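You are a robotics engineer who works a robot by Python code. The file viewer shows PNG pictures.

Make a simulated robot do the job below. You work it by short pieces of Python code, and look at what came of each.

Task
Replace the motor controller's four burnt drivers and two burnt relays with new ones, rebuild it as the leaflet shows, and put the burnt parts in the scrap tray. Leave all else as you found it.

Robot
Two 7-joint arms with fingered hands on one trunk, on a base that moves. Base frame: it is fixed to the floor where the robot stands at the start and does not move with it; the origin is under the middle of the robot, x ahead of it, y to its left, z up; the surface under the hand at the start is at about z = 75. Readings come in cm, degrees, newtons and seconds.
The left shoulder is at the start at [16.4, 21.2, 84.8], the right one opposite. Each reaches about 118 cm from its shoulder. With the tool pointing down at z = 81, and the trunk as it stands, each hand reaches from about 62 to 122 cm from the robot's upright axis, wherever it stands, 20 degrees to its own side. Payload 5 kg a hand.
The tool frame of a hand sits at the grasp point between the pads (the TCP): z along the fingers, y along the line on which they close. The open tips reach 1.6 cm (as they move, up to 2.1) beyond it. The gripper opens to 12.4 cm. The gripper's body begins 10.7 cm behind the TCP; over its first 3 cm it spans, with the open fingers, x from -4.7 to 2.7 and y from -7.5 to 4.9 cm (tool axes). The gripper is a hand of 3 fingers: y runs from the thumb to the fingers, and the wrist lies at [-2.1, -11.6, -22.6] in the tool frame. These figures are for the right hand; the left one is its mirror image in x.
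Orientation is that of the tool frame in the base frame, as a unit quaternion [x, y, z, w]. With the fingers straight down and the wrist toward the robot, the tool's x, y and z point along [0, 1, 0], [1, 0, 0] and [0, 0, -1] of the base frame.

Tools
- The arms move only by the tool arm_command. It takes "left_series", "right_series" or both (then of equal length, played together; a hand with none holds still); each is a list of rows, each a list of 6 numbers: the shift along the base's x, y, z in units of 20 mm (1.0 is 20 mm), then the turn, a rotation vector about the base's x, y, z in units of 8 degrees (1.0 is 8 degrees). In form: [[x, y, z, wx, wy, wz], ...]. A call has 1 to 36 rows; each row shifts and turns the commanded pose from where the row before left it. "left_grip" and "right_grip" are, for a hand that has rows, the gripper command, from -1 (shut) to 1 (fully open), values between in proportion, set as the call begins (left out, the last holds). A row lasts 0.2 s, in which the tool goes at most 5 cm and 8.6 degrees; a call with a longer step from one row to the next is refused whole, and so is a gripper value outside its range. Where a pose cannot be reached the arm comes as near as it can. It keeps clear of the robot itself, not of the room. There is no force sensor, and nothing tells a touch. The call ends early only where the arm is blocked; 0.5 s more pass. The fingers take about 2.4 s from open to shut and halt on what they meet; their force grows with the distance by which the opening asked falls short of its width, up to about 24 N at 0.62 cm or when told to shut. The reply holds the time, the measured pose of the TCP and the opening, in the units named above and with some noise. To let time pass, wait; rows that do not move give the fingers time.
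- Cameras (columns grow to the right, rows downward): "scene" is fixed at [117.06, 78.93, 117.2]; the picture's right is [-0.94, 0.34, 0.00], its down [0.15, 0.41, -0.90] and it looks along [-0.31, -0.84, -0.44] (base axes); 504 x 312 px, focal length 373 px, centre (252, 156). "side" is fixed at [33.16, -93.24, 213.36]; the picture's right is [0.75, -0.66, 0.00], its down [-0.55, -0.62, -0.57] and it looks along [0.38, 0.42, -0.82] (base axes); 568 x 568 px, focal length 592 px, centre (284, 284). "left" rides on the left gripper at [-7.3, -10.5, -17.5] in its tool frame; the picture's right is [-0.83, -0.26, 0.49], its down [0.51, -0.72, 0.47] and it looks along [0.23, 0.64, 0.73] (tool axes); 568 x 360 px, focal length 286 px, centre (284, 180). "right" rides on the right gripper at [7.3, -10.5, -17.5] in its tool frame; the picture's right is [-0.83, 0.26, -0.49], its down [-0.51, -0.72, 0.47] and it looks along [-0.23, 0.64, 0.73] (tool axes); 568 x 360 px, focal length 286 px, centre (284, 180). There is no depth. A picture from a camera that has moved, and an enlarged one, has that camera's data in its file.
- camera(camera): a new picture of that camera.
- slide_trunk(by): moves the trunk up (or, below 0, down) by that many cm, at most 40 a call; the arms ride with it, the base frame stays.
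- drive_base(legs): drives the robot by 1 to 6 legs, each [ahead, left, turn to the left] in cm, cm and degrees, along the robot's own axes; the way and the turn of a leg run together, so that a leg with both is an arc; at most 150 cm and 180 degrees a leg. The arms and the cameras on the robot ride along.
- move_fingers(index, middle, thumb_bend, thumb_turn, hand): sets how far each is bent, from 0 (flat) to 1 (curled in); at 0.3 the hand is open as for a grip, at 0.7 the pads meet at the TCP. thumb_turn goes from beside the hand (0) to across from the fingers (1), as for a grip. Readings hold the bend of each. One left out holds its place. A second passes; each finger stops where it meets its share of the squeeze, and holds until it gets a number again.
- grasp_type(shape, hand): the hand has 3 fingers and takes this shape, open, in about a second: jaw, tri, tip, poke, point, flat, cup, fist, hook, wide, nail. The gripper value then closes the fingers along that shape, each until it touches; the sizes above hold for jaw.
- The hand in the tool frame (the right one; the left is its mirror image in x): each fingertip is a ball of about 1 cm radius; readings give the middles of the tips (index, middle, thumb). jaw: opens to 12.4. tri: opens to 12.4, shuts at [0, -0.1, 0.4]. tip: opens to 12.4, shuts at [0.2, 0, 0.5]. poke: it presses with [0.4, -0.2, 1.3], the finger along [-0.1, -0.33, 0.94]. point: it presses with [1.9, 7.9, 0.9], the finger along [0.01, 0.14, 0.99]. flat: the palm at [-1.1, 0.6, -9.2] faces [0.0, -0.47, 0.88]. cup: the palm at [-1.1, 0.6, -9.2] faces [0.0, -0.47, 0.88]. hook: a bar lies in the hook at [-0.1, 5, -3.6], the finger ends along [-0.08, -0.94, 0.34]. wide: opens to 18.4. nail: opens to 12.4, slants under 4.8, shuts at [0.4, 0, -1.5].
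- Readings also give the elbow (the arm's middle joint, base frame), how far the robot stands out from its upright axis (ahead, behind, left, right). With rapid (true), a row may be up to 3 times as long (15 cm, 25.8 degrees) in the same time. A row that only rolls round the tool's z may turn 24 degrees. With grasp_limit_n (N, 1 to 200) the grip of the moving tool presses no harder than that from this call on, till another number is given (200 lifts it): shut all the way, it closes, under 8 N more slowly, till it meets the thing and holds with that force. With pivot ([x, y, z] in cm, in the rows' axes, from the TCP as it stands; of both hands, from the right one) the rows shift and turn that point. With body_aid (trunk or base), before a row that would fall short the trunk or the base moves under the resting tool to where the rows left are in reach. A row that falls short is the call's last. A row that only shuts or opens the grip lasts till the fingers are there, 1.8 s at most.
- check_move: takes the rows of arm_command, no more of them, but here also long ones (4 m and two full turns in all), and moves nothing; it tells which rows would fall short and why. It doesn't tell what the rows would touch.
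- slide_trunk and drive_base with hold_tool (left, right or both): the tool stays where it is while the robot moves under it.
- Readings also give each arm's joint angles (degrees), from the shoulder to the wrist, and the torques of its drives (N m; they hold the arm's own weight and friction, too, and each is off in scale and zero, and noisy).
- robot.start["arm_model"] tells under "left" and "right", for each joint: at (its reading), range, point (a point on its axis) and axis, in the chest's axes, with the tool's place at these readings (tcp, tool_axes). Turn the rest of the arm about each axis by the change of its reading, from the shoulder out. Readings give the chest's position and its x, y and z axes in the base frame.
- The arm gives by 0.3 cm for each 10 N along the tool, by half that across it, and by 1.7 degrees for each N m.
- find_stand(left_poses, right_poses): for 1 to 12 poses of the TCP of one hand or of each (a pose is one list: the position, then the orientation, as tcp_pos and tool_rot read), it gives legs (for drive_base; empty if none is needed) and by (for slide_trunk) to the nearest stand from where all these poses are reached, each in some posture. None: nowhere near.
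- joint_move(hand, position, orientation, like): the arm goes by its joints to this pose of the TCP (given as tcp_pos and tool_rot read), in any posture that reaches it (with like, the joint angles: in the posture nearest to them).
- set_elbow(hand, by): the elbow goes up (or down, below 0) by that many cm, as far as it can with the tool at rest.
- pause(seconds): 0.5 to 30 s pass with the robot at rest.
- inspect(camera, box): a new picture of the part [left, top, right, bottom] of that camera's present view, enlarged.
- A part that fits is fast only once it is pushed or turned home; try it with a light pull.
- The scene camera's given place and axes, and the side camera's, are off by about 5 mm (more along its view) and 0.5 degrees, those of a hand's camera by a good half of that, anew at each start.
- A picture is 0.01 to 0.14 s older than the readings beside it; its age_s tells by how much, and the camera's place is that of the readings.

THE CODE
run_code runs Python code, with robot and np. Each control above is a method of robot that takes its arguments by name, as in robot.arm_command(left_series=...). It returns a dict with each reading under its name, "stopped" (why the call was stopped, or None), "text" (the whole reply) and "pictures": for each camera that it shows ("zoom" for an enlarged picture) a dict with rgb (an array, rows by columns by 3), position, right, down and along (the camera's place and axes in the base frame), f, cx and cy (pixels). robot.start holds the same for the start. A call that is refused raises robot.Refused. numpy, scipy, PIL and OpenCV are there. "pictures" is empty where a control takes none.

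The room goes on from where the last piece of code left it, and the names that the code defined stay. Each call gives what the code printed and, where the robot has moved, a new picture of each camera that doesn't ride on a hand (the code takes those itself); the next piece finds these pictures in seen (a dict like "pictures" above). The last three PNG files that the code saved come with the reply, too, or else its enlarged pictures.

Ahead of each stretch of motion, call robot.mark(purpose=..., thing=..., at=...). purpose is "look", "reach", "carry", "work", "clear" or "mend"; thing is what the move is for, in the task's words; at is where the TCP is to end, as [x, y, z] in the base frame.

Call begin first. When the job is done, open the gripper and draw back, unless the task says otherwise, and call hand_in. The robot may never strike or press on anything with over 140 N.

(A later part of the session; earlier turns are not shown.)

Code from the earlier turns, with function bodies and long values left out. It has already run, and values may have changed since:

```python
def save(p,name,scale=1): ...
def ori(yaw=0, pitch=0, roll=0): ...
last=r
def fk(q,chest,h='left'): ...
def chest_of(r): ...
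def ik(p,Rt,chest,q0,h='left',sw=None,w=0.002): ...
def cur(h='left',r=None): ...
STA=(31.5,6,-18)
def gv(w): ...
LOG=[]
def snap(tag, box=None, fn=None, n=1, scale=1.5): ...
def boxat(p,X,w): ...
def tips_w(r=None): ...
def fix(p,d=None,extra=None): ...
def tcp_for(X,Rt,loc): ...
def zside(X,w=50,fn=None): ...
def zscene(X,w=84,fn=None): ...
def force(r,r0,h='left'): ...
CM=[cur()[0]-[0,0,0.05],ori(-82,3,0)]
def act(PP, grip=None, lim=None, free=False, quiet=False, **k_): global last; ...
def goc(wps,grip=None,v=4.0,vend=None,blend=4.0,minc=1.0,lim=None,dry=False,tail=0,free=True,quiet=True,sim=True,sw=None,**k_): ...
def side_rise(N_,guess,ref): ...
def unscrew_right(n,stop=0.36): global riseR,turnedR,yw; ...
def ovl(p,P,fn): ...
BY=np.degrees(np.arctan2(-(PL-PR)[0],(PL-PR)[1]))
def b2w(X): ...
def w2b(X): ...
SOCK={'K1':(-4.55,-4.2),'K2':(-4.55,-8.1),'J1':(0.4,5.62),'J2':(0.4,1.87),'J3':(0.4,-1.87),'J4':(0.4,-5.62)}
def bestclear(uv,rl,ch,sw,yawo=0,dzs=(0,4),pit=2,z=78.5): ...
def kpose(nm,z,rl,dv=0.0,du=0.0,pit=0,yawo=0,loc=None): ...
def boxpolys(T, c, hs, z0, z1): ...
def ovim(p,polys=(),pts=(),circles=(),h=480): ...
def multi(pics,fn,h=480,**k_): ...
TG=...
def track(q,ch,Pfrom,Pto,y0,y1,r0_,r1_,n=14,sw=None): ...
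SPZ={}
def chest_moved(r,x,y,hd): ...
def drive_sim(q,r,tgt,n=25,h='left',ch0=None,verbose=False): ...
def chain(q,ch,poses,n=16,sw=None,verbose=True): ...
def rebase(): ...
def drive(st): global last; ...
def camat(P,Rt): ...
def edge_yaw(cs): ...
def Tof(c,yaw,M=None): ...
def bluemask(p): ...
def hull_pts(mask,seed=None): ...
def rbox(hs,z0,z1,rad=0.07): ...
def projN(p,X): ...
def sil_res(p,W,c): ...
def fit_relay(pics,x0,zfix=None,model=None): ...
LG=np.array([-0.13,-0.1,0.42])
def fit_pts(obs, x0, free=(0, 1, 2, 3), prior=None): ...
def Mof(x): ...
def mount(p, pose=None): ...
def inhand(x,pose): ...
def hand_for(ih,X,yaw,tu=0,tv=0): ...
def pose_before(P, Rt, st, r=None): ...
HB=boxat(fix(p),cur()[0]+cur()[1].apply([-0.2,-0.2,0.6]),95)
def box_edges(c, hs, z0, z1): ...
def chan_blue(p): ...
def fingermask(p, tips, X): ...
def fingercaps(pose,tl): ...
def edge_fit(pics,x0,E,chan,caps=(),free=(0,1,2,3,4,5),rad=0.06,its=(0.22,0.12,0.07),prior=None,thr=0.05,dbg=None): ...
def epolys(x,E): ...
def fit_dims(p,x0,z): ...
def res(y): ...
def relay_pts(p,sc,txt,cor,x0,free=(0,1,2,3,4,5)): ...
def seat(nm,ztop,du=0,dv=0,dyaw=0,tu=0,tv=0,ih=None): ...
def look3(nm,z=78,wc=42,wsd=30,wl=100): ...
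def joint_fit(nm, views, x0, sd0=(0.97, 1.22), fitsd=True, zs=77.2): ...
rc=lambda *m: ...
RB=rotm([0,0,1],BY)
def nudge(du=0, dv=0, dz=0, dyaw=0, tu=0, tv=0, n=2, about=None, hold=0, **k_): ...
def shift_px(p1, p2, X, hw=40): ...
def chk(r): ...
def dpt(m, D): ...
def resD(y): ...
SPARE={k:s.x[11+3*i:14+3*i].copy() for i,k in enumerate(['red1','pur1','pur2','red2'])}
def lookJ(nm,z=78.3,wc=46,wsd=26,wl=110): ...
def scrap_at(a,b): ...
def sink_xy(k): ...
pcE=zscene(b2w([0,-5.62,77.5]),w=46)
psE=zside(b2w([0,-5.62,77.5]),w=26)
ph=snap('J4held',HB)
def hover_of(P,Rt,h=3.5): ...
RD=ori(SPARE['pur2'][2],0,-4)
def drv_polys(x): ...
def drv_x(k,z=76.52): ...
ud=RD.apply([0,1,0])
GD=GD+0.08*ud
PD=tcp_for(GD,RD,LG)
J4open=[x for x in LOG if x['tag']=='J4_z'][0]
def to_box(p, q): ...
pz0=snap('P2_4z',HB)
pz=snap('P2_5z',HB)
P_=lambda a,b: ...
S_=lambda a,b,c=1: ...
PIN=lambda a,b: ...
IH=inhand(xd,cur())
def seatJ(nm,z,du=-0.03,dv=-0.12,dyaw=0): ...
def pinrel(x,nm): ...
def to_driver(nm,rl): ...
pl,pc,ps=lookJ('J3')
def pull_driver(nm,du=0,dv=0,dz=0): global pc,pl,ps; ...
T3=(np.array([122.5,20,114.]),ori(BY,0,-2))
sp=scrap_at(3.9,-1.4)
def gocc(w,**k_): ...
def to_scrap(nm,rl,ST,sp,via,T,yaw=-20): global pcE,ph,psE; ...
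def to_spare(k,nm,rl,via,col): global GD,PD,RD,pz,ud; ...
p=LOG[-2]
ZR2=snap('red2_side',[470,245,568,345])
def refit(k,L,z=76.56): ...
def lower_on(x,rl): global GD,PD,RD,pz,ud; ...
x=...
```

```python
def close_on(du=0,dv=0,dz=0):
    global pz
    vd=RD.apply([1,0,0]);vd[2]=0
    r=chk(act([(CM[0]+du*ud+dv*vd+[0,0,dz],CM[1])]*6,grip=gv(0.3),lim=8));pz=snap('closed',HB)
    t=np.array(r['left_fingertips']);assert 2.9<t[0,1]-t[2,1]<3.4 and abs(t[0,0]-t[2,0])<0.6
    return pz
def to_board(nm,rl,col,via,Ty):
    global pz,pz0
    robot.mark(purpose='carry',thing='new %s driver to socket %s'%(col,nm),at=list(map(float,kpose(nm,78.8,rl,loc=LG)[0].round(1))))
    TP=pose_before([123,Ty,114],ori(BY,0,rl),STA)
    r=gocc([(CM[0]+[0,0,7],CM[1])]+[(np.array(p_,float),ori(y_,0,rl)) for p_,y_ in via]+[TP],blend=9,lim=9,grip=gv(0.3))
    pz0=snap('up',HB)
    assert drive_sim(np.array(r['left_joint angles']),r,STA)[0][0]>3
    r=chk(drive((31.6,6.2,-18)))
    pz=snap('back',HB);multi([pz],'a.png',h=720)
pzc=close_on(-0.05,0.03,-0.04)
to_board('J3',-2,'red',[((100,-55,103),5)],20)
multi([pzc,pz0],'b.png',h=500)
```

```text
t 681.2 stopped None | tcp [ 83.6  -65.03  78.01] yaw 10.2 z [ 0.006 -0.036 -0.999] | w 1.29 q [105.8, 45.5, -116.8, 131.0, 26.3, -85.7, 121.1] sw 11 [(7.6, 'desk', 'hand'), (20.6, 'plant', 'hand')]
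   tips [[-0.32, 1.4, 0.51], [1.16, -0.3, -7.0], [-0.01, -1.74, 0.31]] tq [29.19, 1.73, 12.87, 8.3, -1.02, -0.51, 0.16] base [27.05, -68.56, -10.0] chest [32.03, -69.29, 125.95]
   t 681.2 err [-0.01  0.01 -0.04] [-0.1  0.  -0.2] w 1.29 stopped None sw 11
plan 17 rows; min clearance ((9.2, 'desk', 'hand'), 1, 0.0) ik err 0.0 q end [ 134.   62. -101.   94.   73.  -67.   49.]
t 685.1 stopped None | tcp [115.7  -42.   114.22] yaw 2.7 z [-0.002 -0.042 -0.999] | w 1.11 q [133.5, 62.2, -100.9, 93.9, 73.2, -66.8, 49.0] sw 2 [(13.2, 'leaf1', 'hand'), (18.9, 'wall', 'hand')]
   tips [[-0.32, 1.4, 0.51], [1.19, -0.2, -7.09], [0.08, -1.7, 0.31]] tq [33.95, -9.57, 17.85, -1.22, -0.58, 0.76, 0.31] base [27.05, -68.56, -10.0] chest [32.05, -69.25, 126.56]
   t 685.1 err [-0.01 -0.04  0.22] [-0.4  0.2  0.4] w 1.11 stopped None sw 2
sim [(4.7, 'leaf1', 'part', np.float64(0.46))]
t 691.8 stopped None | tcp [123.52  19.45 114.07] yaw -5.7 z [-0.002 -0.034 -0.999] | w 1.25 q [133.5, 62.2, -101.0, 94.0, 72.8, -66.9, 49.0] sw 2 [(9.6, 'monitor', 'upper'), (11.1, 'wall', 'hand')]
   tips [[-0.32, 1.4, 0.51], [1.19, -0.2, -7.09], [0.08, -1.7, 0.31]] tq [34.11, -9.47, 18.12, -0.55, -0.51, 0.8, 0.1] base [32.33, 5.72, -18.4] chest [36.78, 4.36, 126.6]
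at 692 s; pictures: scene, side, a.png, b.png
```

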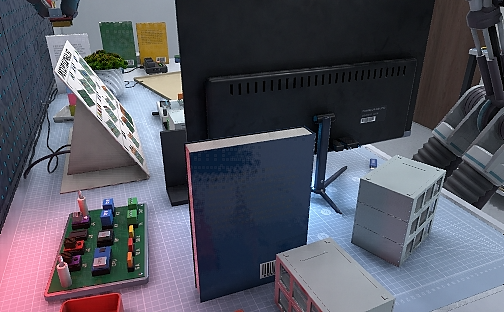

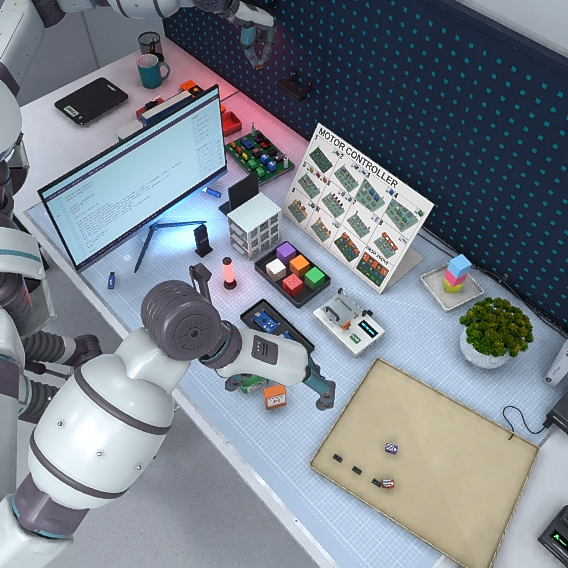

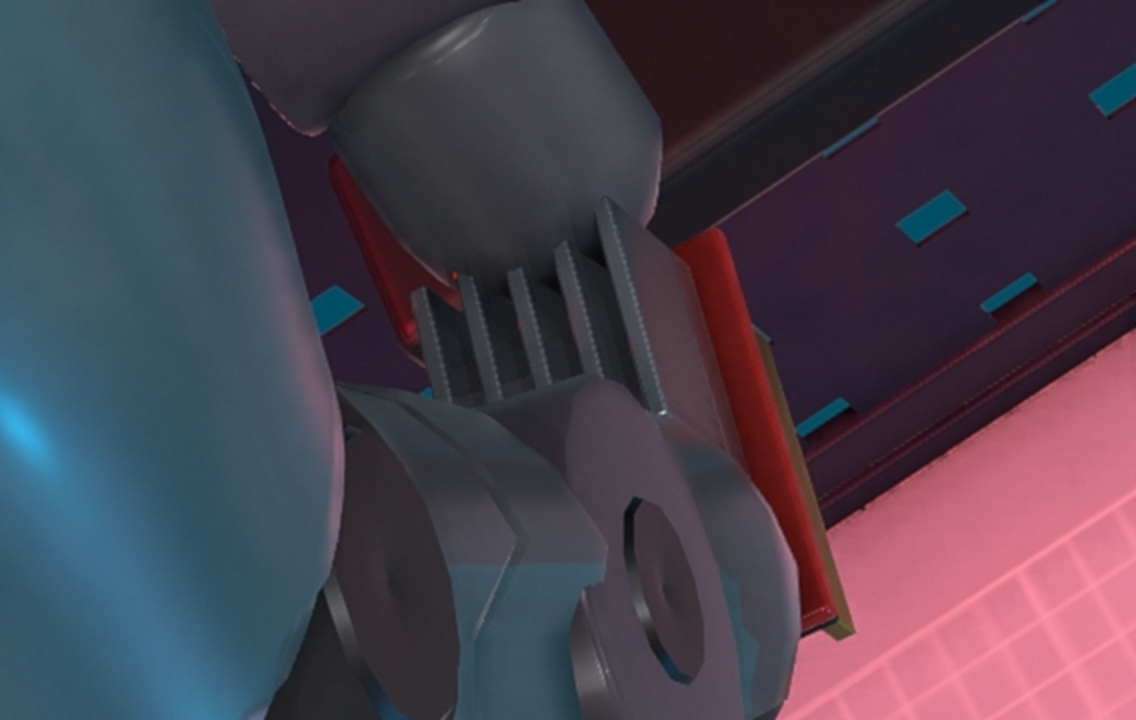

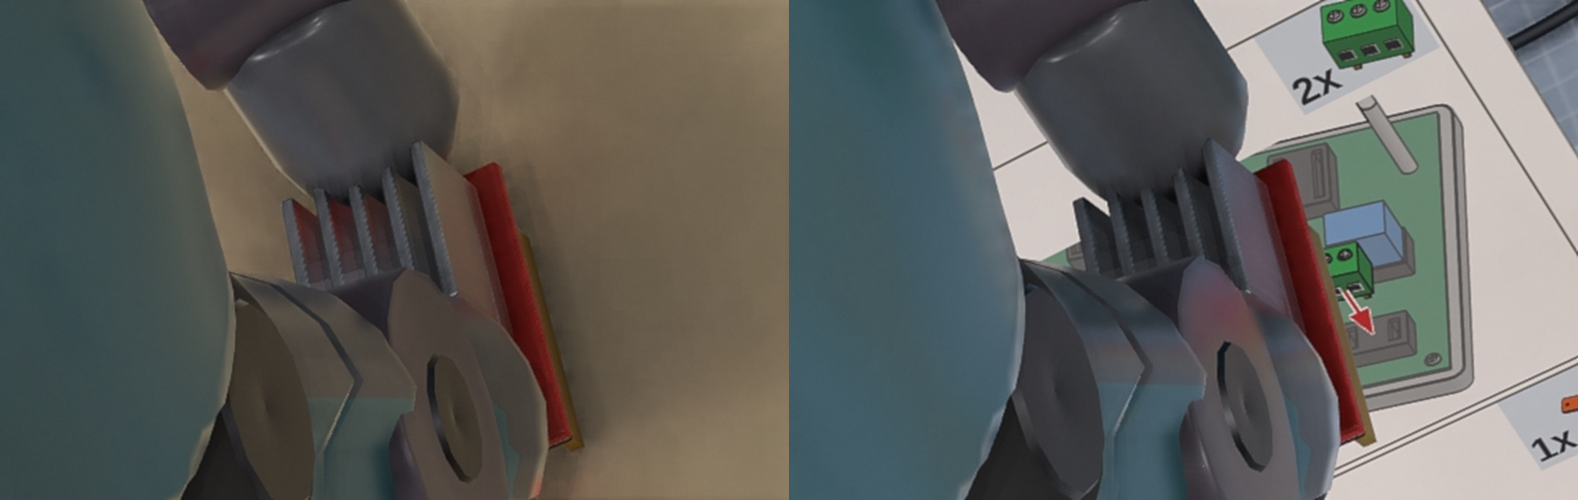

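```python
PIN=lambda a,b:np.array([a*1.1,b*0.75,-1.08])
def hover_on(nm,rl,L,via):
    global IH,pl,pc,ps
    tp,Rt=cur();x0=list(tp+Rt.apply([-0.12,-0.4,1.5]))+[BY-3,0,0]
    xa,e=fit_pts([(mount(pz),2,L)],x0,free=range(6));xb,e2=fit_pts([(mount(pz),2,L)],x0,free=(0,1,3,4,5))
    xd=(xa+xb)/2;IH=inhand(xd,cur());print(inhand(xa,cur())[0],inhand(xb,cur())[0],xd[3:],e)
    H=seatJ(nm,78.85,du=-0.05,dv=-0.02);print(H[0],(H[1]*ori(BY,0,rl).inv()).as_rotvec(degrees=True))
    w=[(np.array(v,float),H[1]) for v in via]+[(H[0]+[-0.2,0,3],H[1]),H]
    r=gocc(w,blend=5,vend=0.4)
    pl,pc,ps=lookJ(nm,78.0)
    multi([pl],'a.png',h=720);multi([pc,ps],'b.png',h=700)
hover_on('J3',-2,[(S_(1,1),(411,293)),(S_(1,-1),(609,195)),(S_(-1,-1),(669,412)),(P_(1,-1),(717,228)),(P_(-1,-1),(832,609)),(PIN(-1,-1),(857,631)),(PIN(1,-1),(770,338))],[(124.2,20,100),(125.8,19.8,89)])
```

```text
[-0.125 -0.597  1.491] [-0.122 -0.593  1.5  ] [-8.213  0.058  1.332] [ 3. -1. -2.  2. -2. -0.  1. -2.  2. -0.  0.  2. -2. -0.]
[127.825  19.432  80.354] [-0.17  -1.416  2.538]
plan 12 rows; min clearance ((2.1, 'lamp1', 'hand'), 9, 0.0) ik err 0.0 q end [ 109.   55. -109.   81.   51.  -41.   68.]
t 694.7 stopped None | tcp [127.8   19.33  80.3 ] yaw -3.2 z [ 0.017 -0.039 -0.999] | w 1.14 q [109.3, 54.5, -108.8, 81.4, 52.3, -40.8, 66.8] sw 17 [(4.0, 'book', 'fore15'), (4.2, 'lamp1', 'hand')]
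   tips [[-0.32, 1.4, 0.51], [1.19, -0.2, -7.09], [0.14, -1.63, 0.25]] tq [37.73, 2.32, 17.24, 0.1, -0.74, 0.6, 0.2] base [32.33, 5.72, -18.4] chest [36.7, 4.29, 126.35]
   t 694.7 err [-0.02 -0.1  -0.05] [-0.1  0.3 -0.1] w 1.14 stopped None sw 17
at 695 s; pictures: scene, side, a.png, b.png
```

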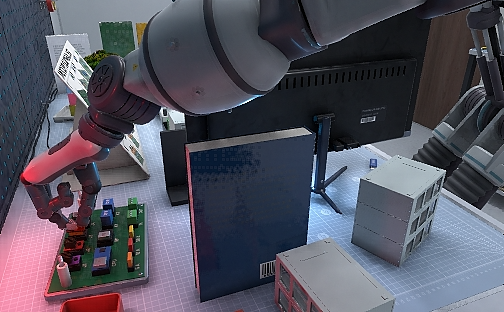

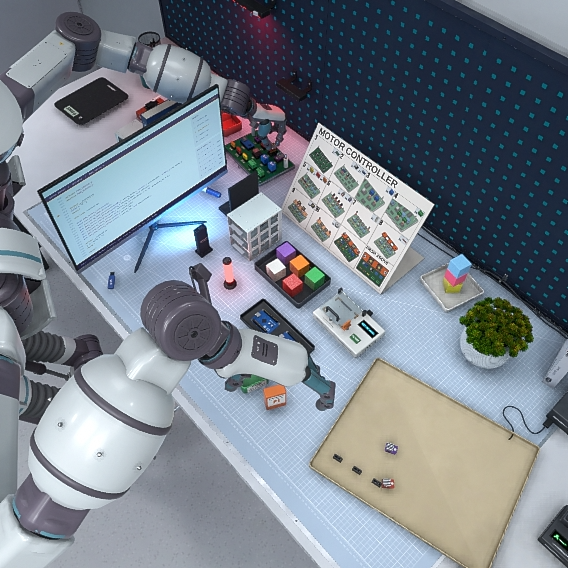

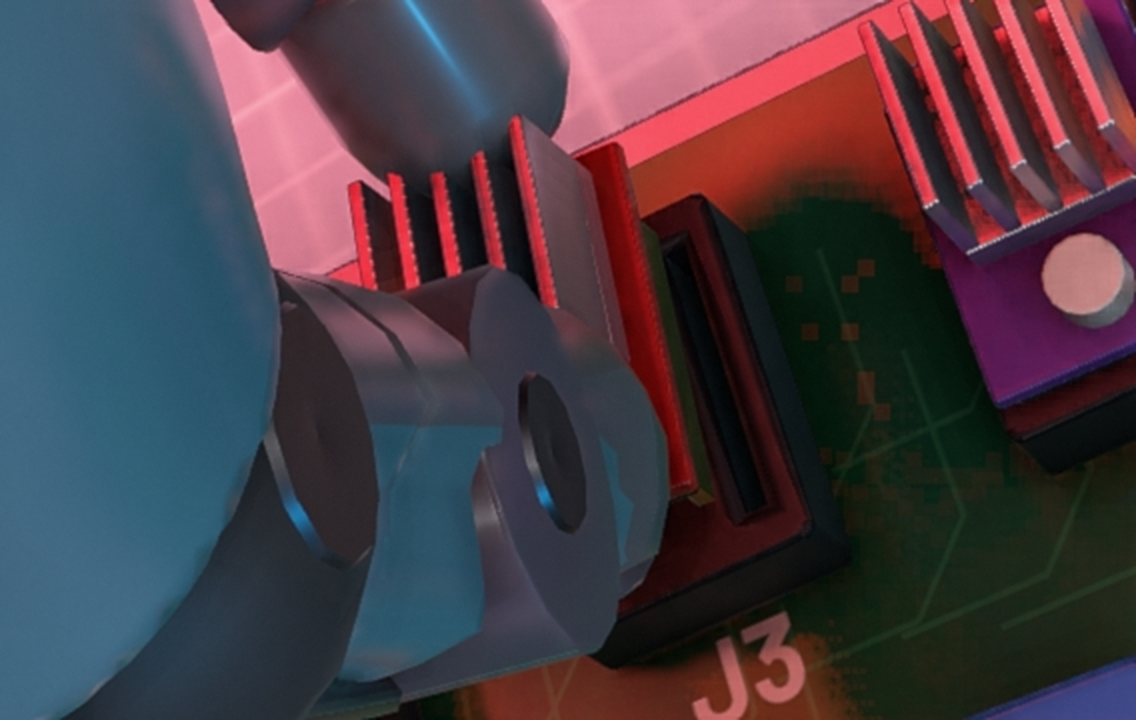

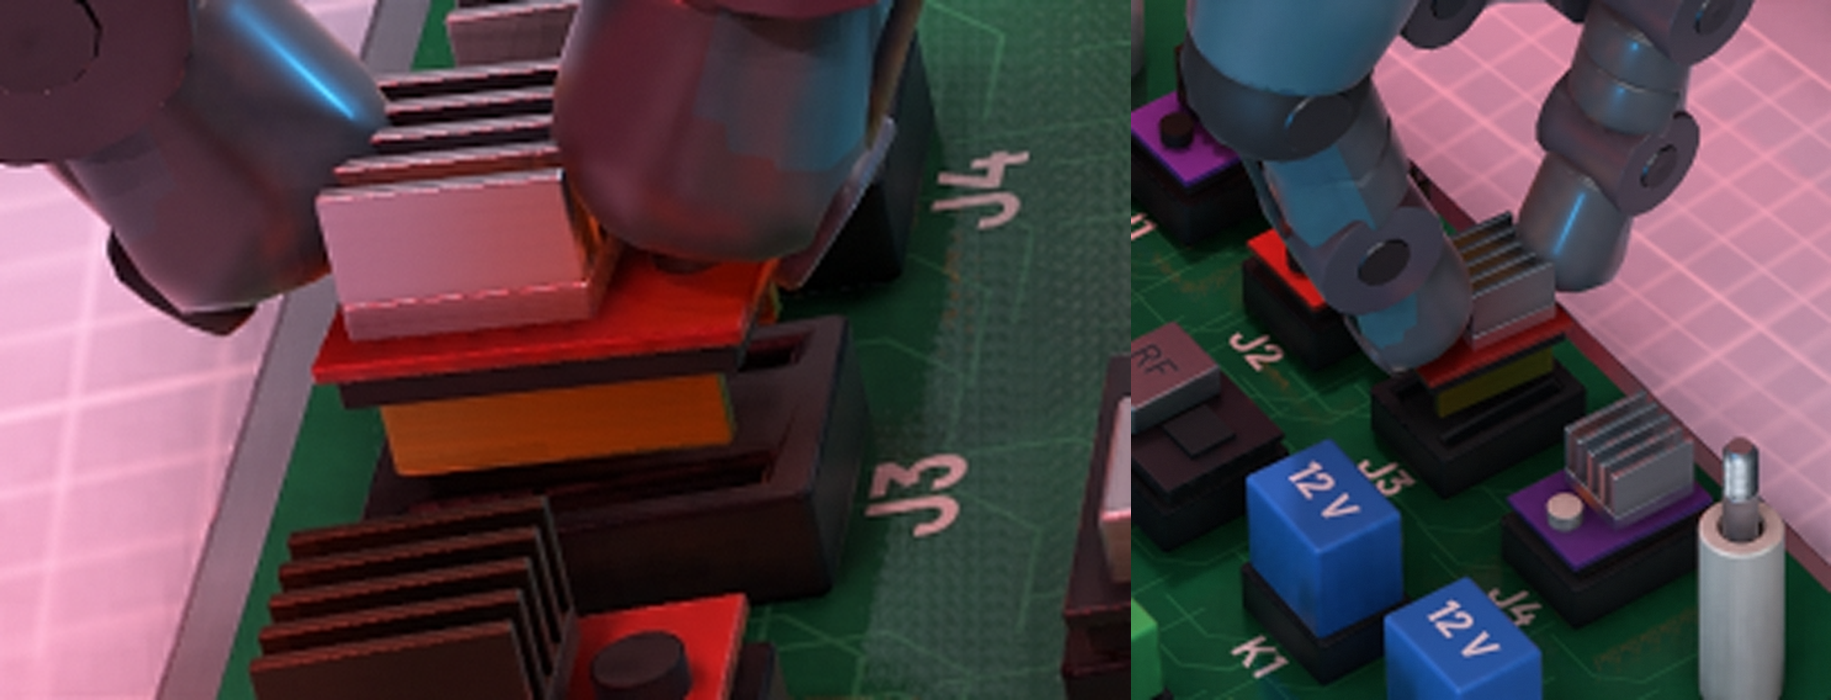

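```python
def pinrel(x,nm):return [ (w2b(x[:3]+Mof(x)@np.array([a*1.1,b*0.65,-1.08]))-[a*1.1,SOCK[nm][1]+b*0.65,77.2]).round(2) for a in (1,-1) for b in (1,-1)]
vs=[(pc,700/312,0,[(('c',-1,-1,77.2),(846,314)),(('c',-1,1,77.2),(811,491)),(('c',-1,1,76.3),(832,591))],
     [(P_(1,1),(312,369)),(P_(-1,1),(746,326)),(S_(1,1),(316,197)),(S_(-1,1),(563,170)),(PIN(1,1),(398,477)),(PIN(-1,1),(737,442))]),
    (ps,700/568,1131,[(('c',-1,1,77.2),(1370,390)),(('c',-1,-1,77.2),(1444,461)),(('c',-1,-1,76.3),(1446,498)),(('c',1,-1,77.2),(1586,390))],
     [(P_(-1,-1),(1427,387)),(P_(1,-1),(1570,322)),(PIN(-1,-1),(1442,419)),(PIN(1,-1),(1552,369)),(S_(1,-1),(1552,262)),(S_(1,1),(1508,210))]),
    (mount(pl),2,0,[(('c',1,-1,77.2),(701,193)),(('c',-1,-1,77.2),(814,529)),(('c',-1,-1,76.3),(853,561)),(('c',-1,1,76.3),(611,670))],
     [(S_(1,1),(347,185)),(S_(1,-1),(521,113)),(P_(1,-1),(619,141)),(P_(-1,-1),(692,483)),(PIN(-1,-1),(716,499))])]
x,f=joint_fit('J3',vs,np.r_[b2w([0,-1.87,78.85]),BY,0,0],sd0=(1.47,1.06));print(f)
print(pinrel(x,'J3'))
```

```text
part top [-0.    0.11 78.71] yaw -3.6 tilt u 1.1 v -0.3 sock [1.46 1.06] offs [ 4. -6.  0.  0. 14. -3.] rms 1.7
[ 2. -1. -2. -0.  0.  3.  2.  2. -3.  0.  4. -1. -1.  2.  1. -2. -2. -2.  0. -0. -0. -0. -1.  0. -2.  3. -1. -0.  4. -2.  3.  0. -2. -1. -0. -1.  1.  0.  0.
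  1.  0.  0.  1. -1. -4. -1.  1.  0.  1. -2.  4.  1. -1.  3. -2.  1.  2. -1. -2.  0.  0. -0. -0.  0.]
[array([0.04, 0.06, 0.45]), array([-0.04,  0.07,  0.43]), array([0.05, 0.2 , 0.44]), array([-0.03,  0.21,  0.42])]
at 695 s; pictures: none, as the robot has not moved
```

```python
r0=last
r=nudge(-0.02,-0.14,-0.36,3.4,n=2,about=x[:3],quiet=True,free=True)
print(RB.T@(cur()[0]-cur('left',r0)[0]),force(r,r0).round(1),r['left_fingertips'])
pl,pc,ps=lookJ('J3',78.0)
multi([pl],'a.png',h=720);multi([pc,ps],'b.png',h=700)
```

```text
t 695.4 err [ 0.09 -0.06 -0.01] [-0.   0.2 -0.1] w 1.15 stopped None sw 16
[ 0.08  -0.093 -0.33 ] [-0.8 -0.1 -0.9] [[-0.32, 1.4, 0.51], [1.19, -0.2, -7.09], [0.0, -1.72, 0.3]]
at 695 s; pictures: scene, side, a.png, b.png
```

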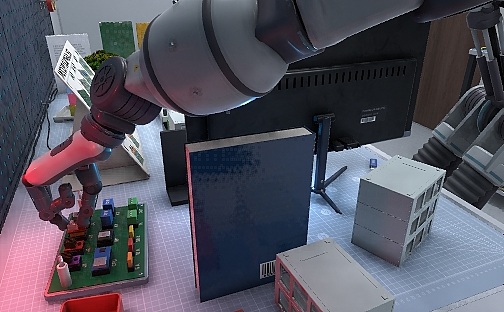

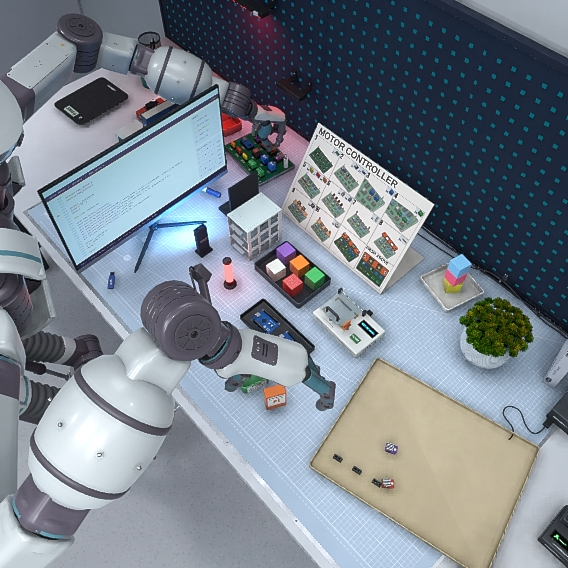

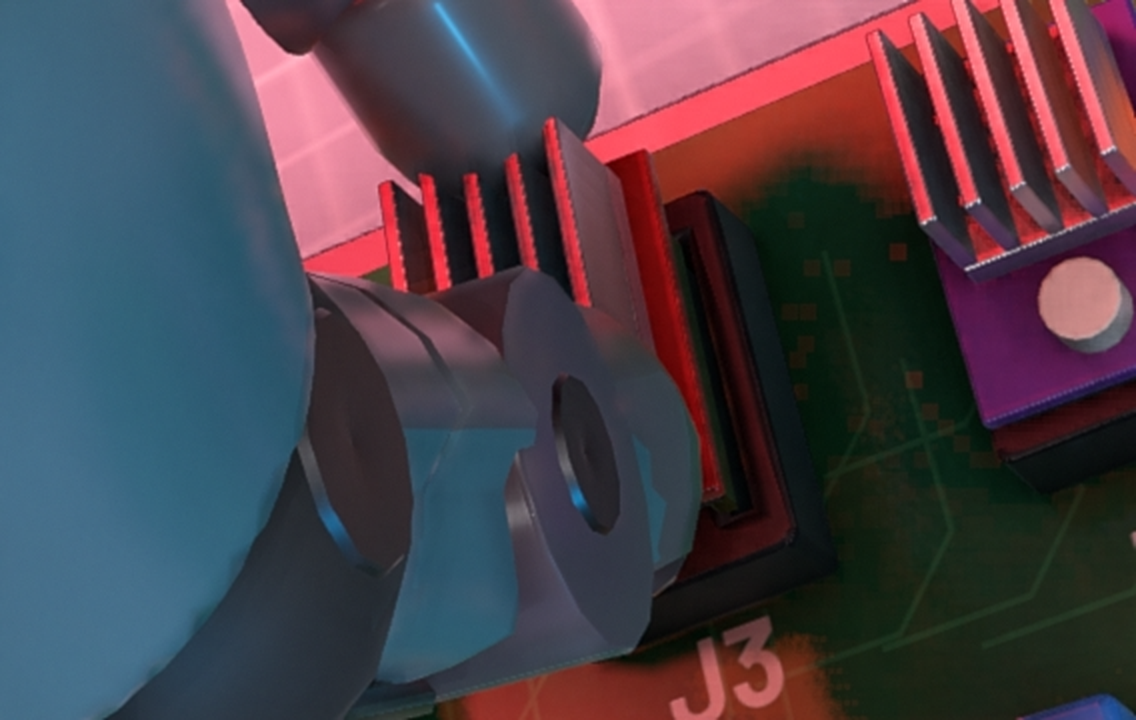

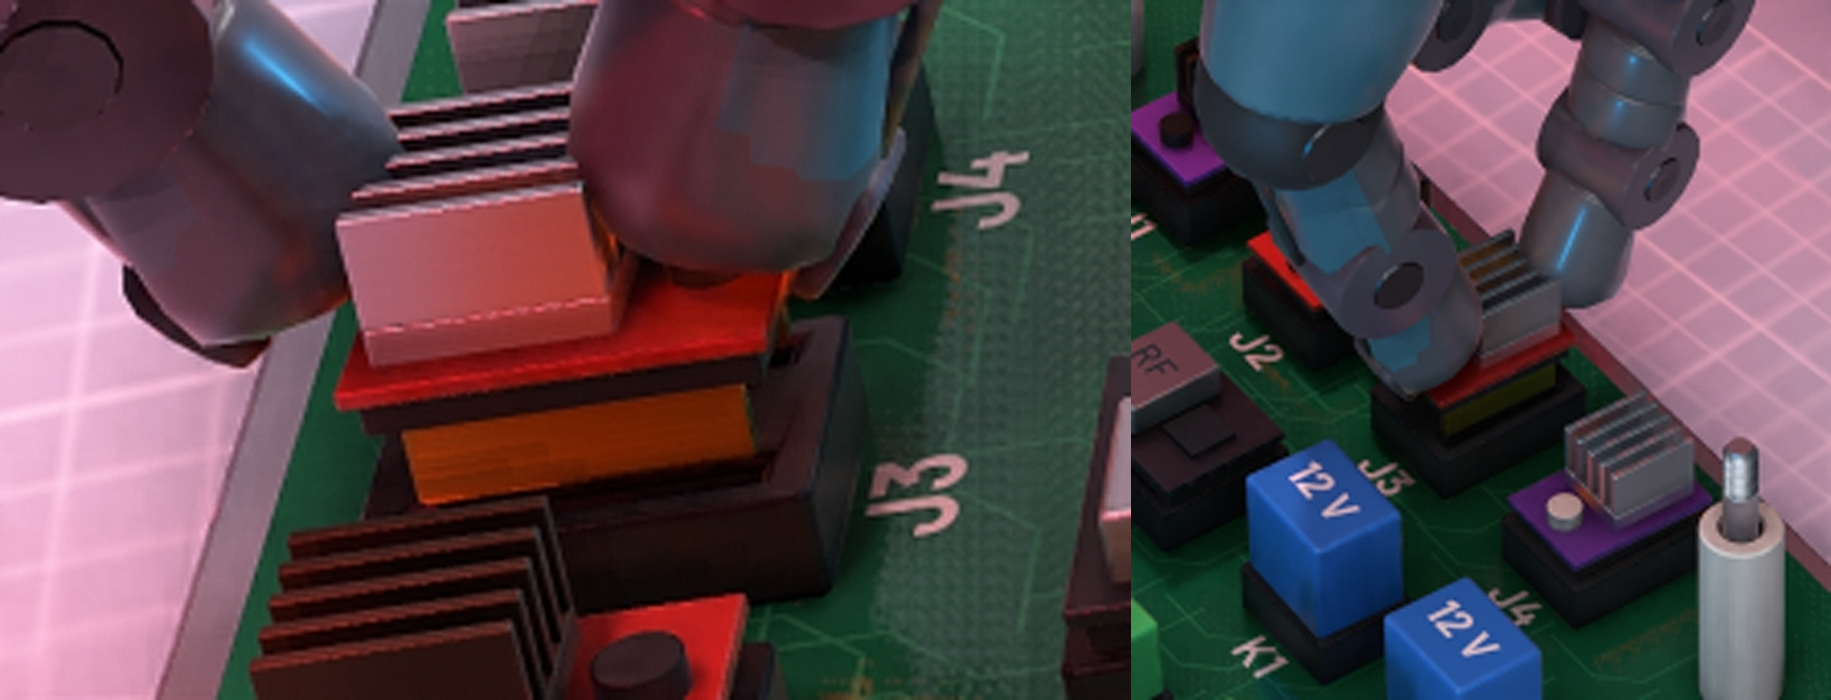

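```python
def push_home(nm,col,first=0.85,du=0,dv=0,need=0.22):
    global pl,pc,ps
    robot.mark(purpose='work',thing='new %s driver into socket %s'%(col,nm),at=list(map(float,(CM[0]-[0,0,0.7]).round(1))))
    pc1=pc
    r=chk(nudge(du,dv,-first,n=3,quiet=True,grip=gv(0.3),lim=12));print(force(r,r0).round(1),r['left_fingertips'])
    pl,pc,ps=lookJ(nm,78.0)
    sh=shift_px(pc1,pc,b2w([0.4,SOCK[nm][1]+0.72,78.6]),42);print('went down',sh)
    if sh[0][1]>=need:
        r=chk(nudge(0,0,-1.25,n=4,quiet=True,grip=gv(0.3),lim=18));print(force(r,r0).round(1),r['left_fingertips'])
        pl,pc,ps=lookJ(nm,78.3)
    multi([pl],'a.png',h=500);multi([pc,ps],'b.png',h=700)
push_home('J3','red',0.88,du=-0.03)
```

```text
t 696.3 err [-0.07 -0.03  0.49] [-0.   0.1 -0.2] w 1.39 stopped None sw 16
[-0.4 -0.3 -8. ] [[-0.43, 1.38, 0.52], [1.19, -0.2, -7.09], [-0.01, -1.56, 0.29]]
went down (array([0.  , 0.26]), 0.99)
   t 697.6 err [-0.02 -0.06  1.23] [-0.3 -0.  -0.2] w 1.16 stopped None sw 17
[ -0.1  -2.6 -19.6] [[-0.28, 1.41, 0.48], [1.19, -0.2, -7.09], [0.07, -1.62, 0.27]]
at 698 s; pictures: scene, side, a.png, b.png
```

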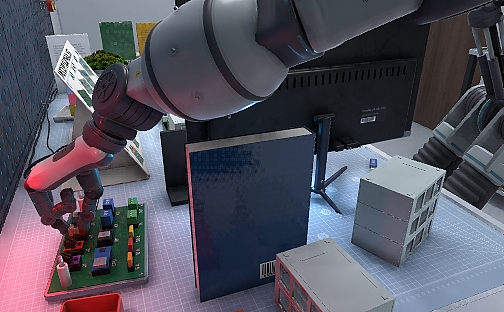

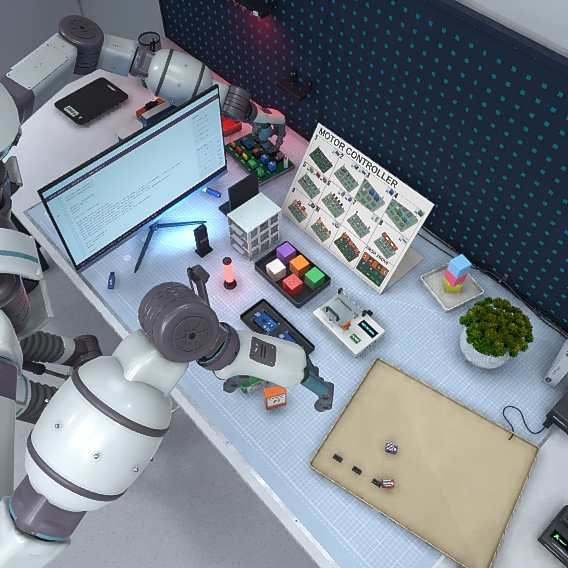

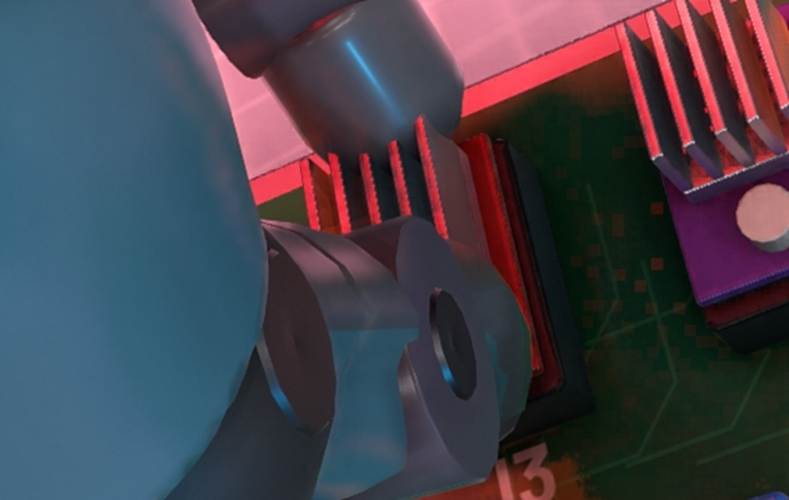

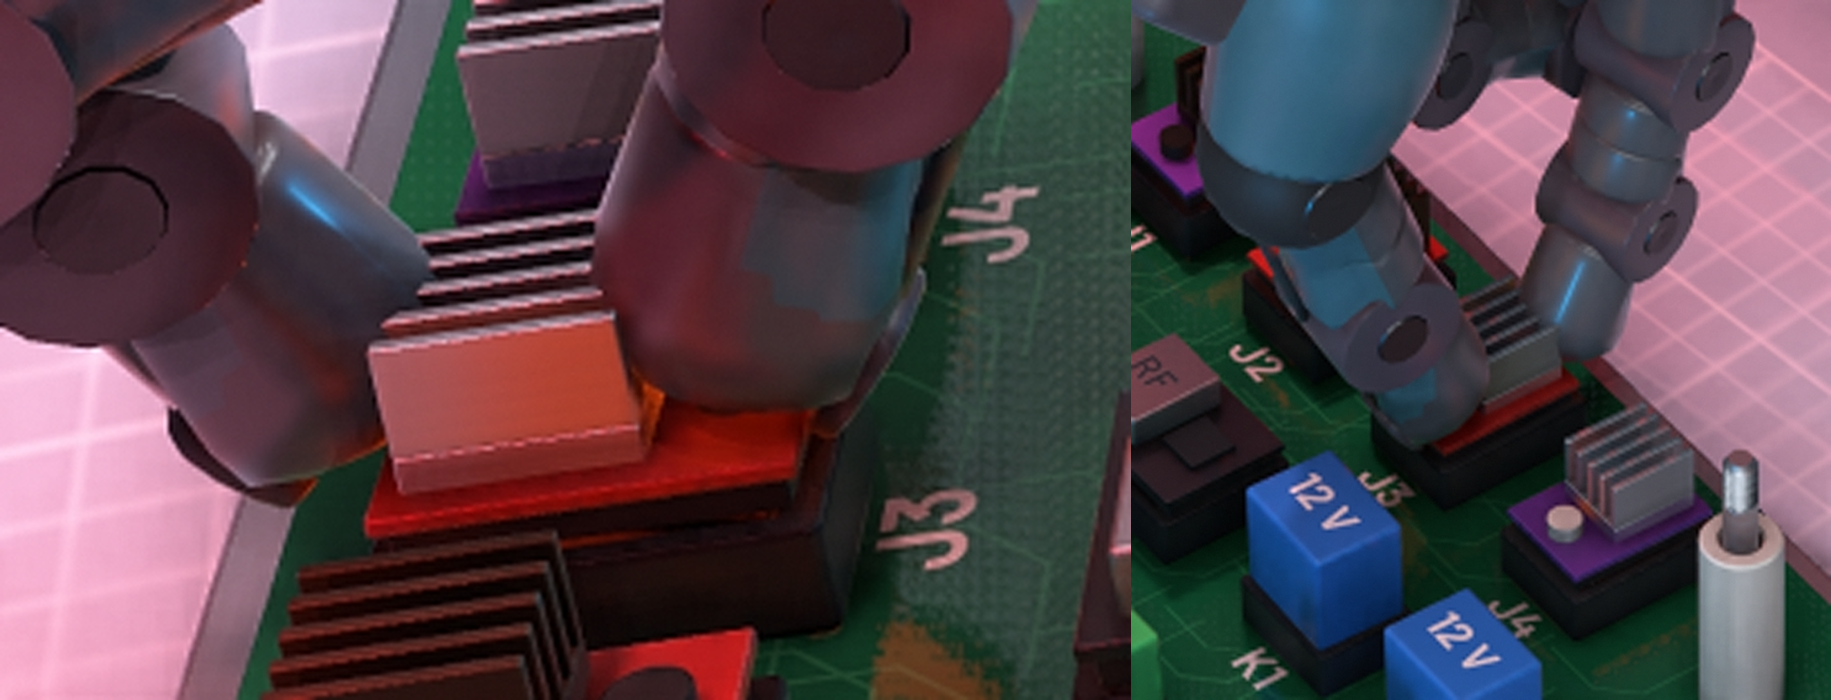

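```python
def test_release(nm,col,up=1.55):
    global pl,pc,ps
    pc1=pc
    r=chk(nudge(0,0,up,n=3,quiet=True,grip=gv(0.3),lim=14));print(force(r,r0).round(1))
    pl,pc,ps=lookJ(nm,78.3);sh=shift_px(pc1,pc,b2w([0.4,SOCK[nm][1]+0.72,78.0]),32);print(sh);assert abs(sh[0][1])<0.05
    robot.mark(purpose='clear',thing='new %s driver in %s'%(col,nm),at=list(map(float,CM[0].round(1))))
    return act([tuple(CM)],grip=gv(2.5),quiet=True)
test_release('J3','red')
def to_driver(nm,rl):
    global pl,pc,ps
    JP=kpose(nm,78.84,rl,du=0.0,dv=0.1,loc=LG)
    robot.mark(purpose='reach',thing='burnt driver '+nm,at=list(map(float,JP[0].round(1))))
    r=chk(goc([(CM[0]+RB@[0,0.5,1.7],CM[1]),kpose(nm,80.4,rl,dv=-0.6,loc=LG),JP],v=2.0,vend=0.4,blend=1.2,quiet=False))
    pl,pc,ps=lookJ(nm);tc=[(t,0.9) for t in tips_w()[[0,2]]]
    multi([to_box(pl,J4open),J4open],'a.png',h=500);multi([pc,ps],'b.png',h=700,circles=tc);print([w2b(t).round(2) for t in tips_w()])
to_driver('J2',0)
```

```text
t 698.4 err [-0.01  0.02 -0.14] [-0.2  0.1 -0.2] w 1.11 stopped None sw 17
[ 0.2 -0.4  0.9]
(array([0.11, 0.  ]), 1.0)
   t 699.9 err [-0.03 -0.11  0.12] [-0.1  0.1 -0.2] w 2.57 stopped None sw 17
plan 5 rows; min clearance ((3.1, 'book', 'fore15'), 5, 0.0) ik err 0.0 q end [ 108.   56. -110.   79.   56.  -38.   59.]
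t 701.3 stopped None | tcp [128.24  23.2   79.2 ] yaw -5.4 z [ 0.003 -0.    -1.   ] | w 2.57 q [109.2, 55.9, -110.1, 79.2, 55.7, -38.3, 59.6] sw 18 [(3.0, 'book', 'fore15'), (4.2, 'lamp1', 'hand')]
   tips [[-0.18, 2.17, 0.5], [1.38, -0.37, -5.71], [0.04, -2.34, 0.36]] tq [37.12, 2.6, 15.84, -0.84, -0.57, 0.66, 0.15] base [32.33, 5.72, -18.4] chest [36.73, 4.29, 126.38]
   t 701.3 err [ 0.04 -0.   -0.06] [-0.  -0.2  0.3] w 2.57 stopped None sw 18
[array([ 2.71,  1.93, 78.71]), array([ 0.15,  3.48, 84.91]), array([-1.8 ,  2.13, 78.83])]
at 701 s; pictures: scene, side, a.png, b.png
```

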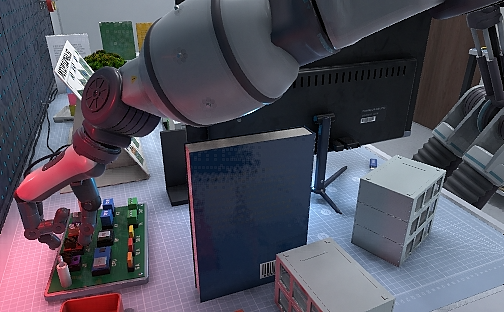

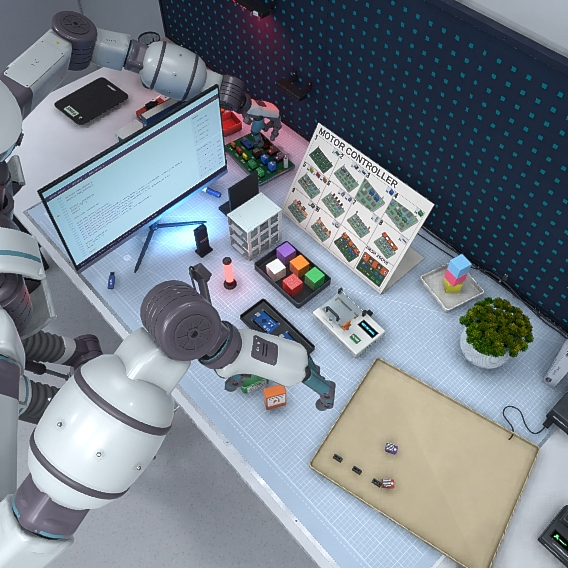

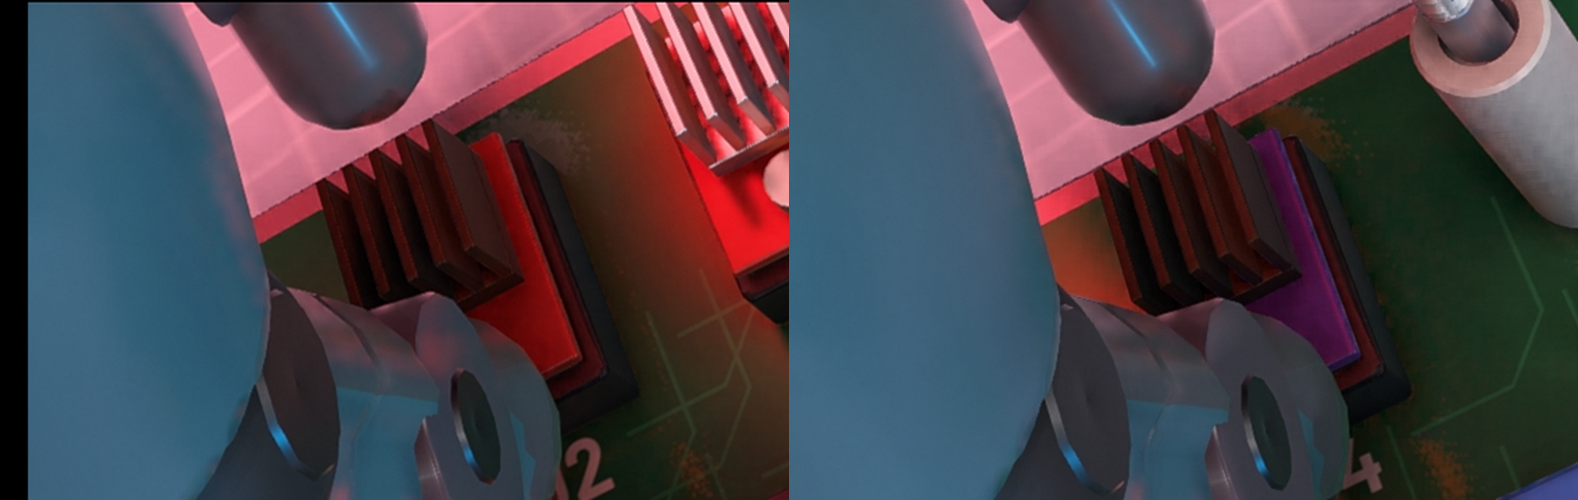

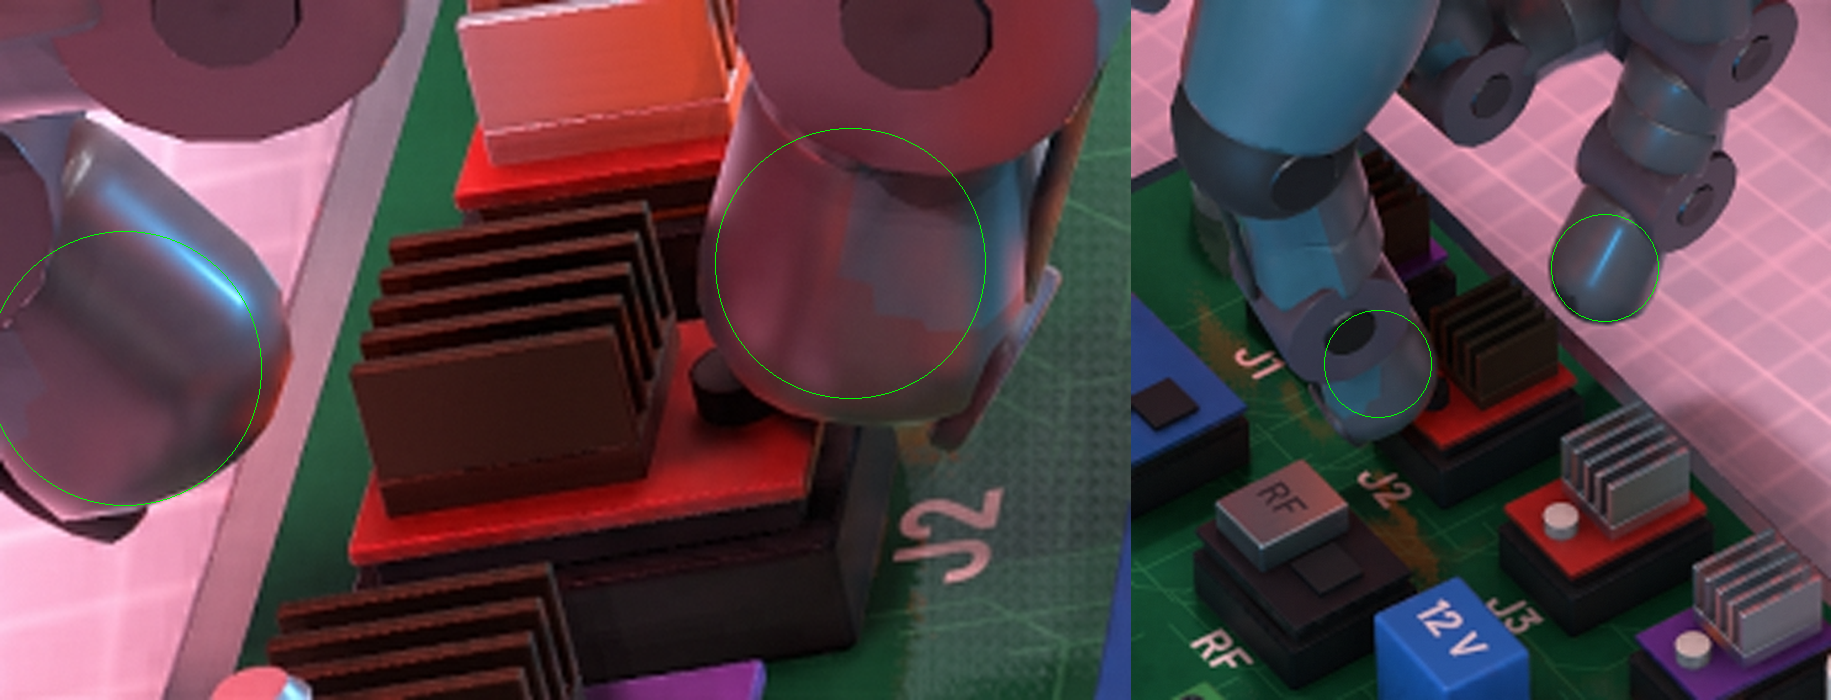

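```python
pull_driver('J2',-0.04,-0.12,0.0)
T2_=(np.array([122.8,23,114.]),ori(BY,0,0))
qT,_=ik(*T2_,chest_of(last),np.array([135,60.8,-105,93.6,73,-63.7,50.0]),sw=4);print(qT.round(0))
sp=scrap_at(1.9,2.4);print(sp);xy=sink_xy('red2')
for ST in [(31,-69,-10),(28,-69,-10)]:
    ch=chest_moved(last,*ST);q=qT.copy();tp=fk(q,ch)[2];print(ST,tp.round(1),drive_sim(q,last,ST)[:1])
    y0=BY+ST[2]+18.4
    chain(q,ch,[(tp,y0,0),((90,-28,104),-12,0),((*sp,89),-20,0),((*sp,78),-20,0),((*sp,86),-22,0),((76,-38,90),-100,0),((77,-68,88),-190,0),((*(xy+[1,-1]),83),-223.6,0),((*xy,78),-223.6,0),((*xy,86),-223.6,0),((88,-68,98),-140,0),((105,-52,110),-55,0),(tp,y0,0)],n=8)
```

```text
t 703.0 err [-0.07  0.    0.04] [-0.  -0.1  0.3] w 0.93 stopped None sw 18
[array([ 1.89,  1.67, 78.82]), array([ 0.02,  3.31, 85.79]), array([-1.09,  2.03, 78.86])]
   t 704.4 err [ 0.04 -0.12 -0.03] [-0.1 -0.2  0.2] w 0.93 stopped None sw 18
[ 0.11 -0.12  1.08] [-4.9  1.9  2. ] [[-0.32, 1.49, 0.46], [1.34, -0.28, -7.15], [0.1, -1.54, 0.29]]
board (array([0., 0.]), 1.0) (array([0., 0.]), 1.0)
[ 139.   65. -107.   95.   74.  -66.   47.]
[ 68.557 -10.109]
(31, -69, -10) [118.  -38.7 114. ] [(4.5, 'leaf1', 'part', np.float64(0.42))]
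   [ 90 -28 104] -12 q [ 138.  105. -107.  129.   73.  -63.   25.] sw -7 (9.7, 'monitor', 'elbow') 0.0
   [ 68.6 -10.1  89. ] -20 q [ 133.  140. -112.  123.   91.  -55.  -30.] sw -6 (10.9, 'monitor', 'wrist') 0.0
   [ 68.6 -10.1  78. ] -20 q [ 138.  140. -127.  117.   85.  -47.  -35.] sw -2 (6.2, 'stick', 'hand') 0.0
   [ 68.6 -10.1  86. ] -22 q [ 135.  140. -116.  121.   90.  -54.  -34.] sw -5 (6.2, 'stick', 'hand') 0.0
   [ 76 -38  90] -100 q [ 141.  101. -131.  128.  112.  -65.  -71.] sw 4 (9.3, 'stick', 'hand') 0.0
   [ 77 -68  88] -190 q [ 125.   34. -121.  117.  124.  -74. -113.] sw 22 (9.6, 'monitor', 'elbow') 0.0
   [ 77.2 -80.7  83. ] -223.6 q [ 119.   11. -119.  103.  118.  -84. -131.] sw 22 (12.7, 'desk', 'hand') 0.0
   [ 76.2 -79.7  78. ] -223.6 q [ 116.   10. -122.  103.  115.  -81. -131.] sw 22 (7.7, 'desk', 'hand') 0.0
   [ 76.2 -79.7  86. ] -223.6 q [ 122.   12. -118.  107.  120.  -84. -129.] sw 22 (8.8, 'desk', 'hand') 0.0
   [ 88 -68  98] -140 q [ 134.   45. -119.  110.  136.  -62.  -86.] sw 20 (17.4, 'desk', 'hand') 0.0
   [105 -52 110] -55 q [ 161.   61. -139.  108.  116.  -40.  -14.] sw 21 (20.6, 'leaf1', 'hand') 0.0
   [118.  -38.7 114. ] 2.691257977260964 q [ 165.   54. -147.   95.   87.  -48.   51.] sw 28 (12.3, 'leaf1', 'hand') 0.0
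(28, -69, -10) [115.  -38.7 114. ] [(4.5, 'leaf1', 'part', np.float64(0.42))]
   [ 90 -28 104] -12 q [ 138.  102. -108.  126.   74.  -62.   26.] sw -6 (10.5, 'monitor', 'elbow') 0.0
   [ 68.6 -10.1  89. ] -20 q [ 133.  136. -113.  121.   90.  -53.  -27.] sw -5 (10.9, 'monitor', 'wrist') 0.0
   [ 68.6 -10.1  78. ] -20 q [ 138.  135. -128.  115.   85.  -44.  -32.] sw -0 (6.2, 'stick', 'hand') 0.0
   [ 68.6 -10.1  86. ] -22 q [ 134.  136. -117.  119.   90.  -52.  -31.] sw -3 (6.2, 'stick', 'hand') 0.0
   [ 76 -38  90] -100 q [ 141.   96. -131.  124.  114.  -63.  -72.] sw 6 (9.3, 'stick', 'hand') 0.0
   [ 77 -68  88] -190 q [ 125.   34. -121.  113.  125.  -76. -116.] sw 22 (10.7, 'monitor', 'elbow') 0.0
   [ 77.2 -80.7  83. ] -223.6 q [ 120.   11. -119.  100.  118.  -86. -134.] sw 23 (12.7, 'desk', 'hand') 0.0
   [ 76.2 -79.7  78. ] -223.6 q [ 116.   11. -122.   99.  115.  -83. -134.] sw 23 (7.7, 'desk', 'hand') 0.0
   [ 76.2 -79.7  86. ] -223.6 q [ 122.   13. -118.  104.  120.  -86. -133.] sw 23 (8.8, 'desk', 'hand') 0.0
   [ 88 -68  98] -140 q [ 133.   44. -119.  105.  138.  -65.  -89.] sw 20 (17.4, 'desk', 'hand') 0.0
   [105 -52 110] -55 q [ 160.   57. -140.  103.  121.  -39.  -19.] sw 24 (20.6, 'leaf1', 'hand') 0.0
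   [115.  -38.7 114. ] 2.691257977260964 q [ 165.   54. -147.   95.   87.  -48.   51.] sw 28 (12.7, 'leaf1', 'hand') 0.0
at 704 s; pictures: scene, side, a.png, b.png
```

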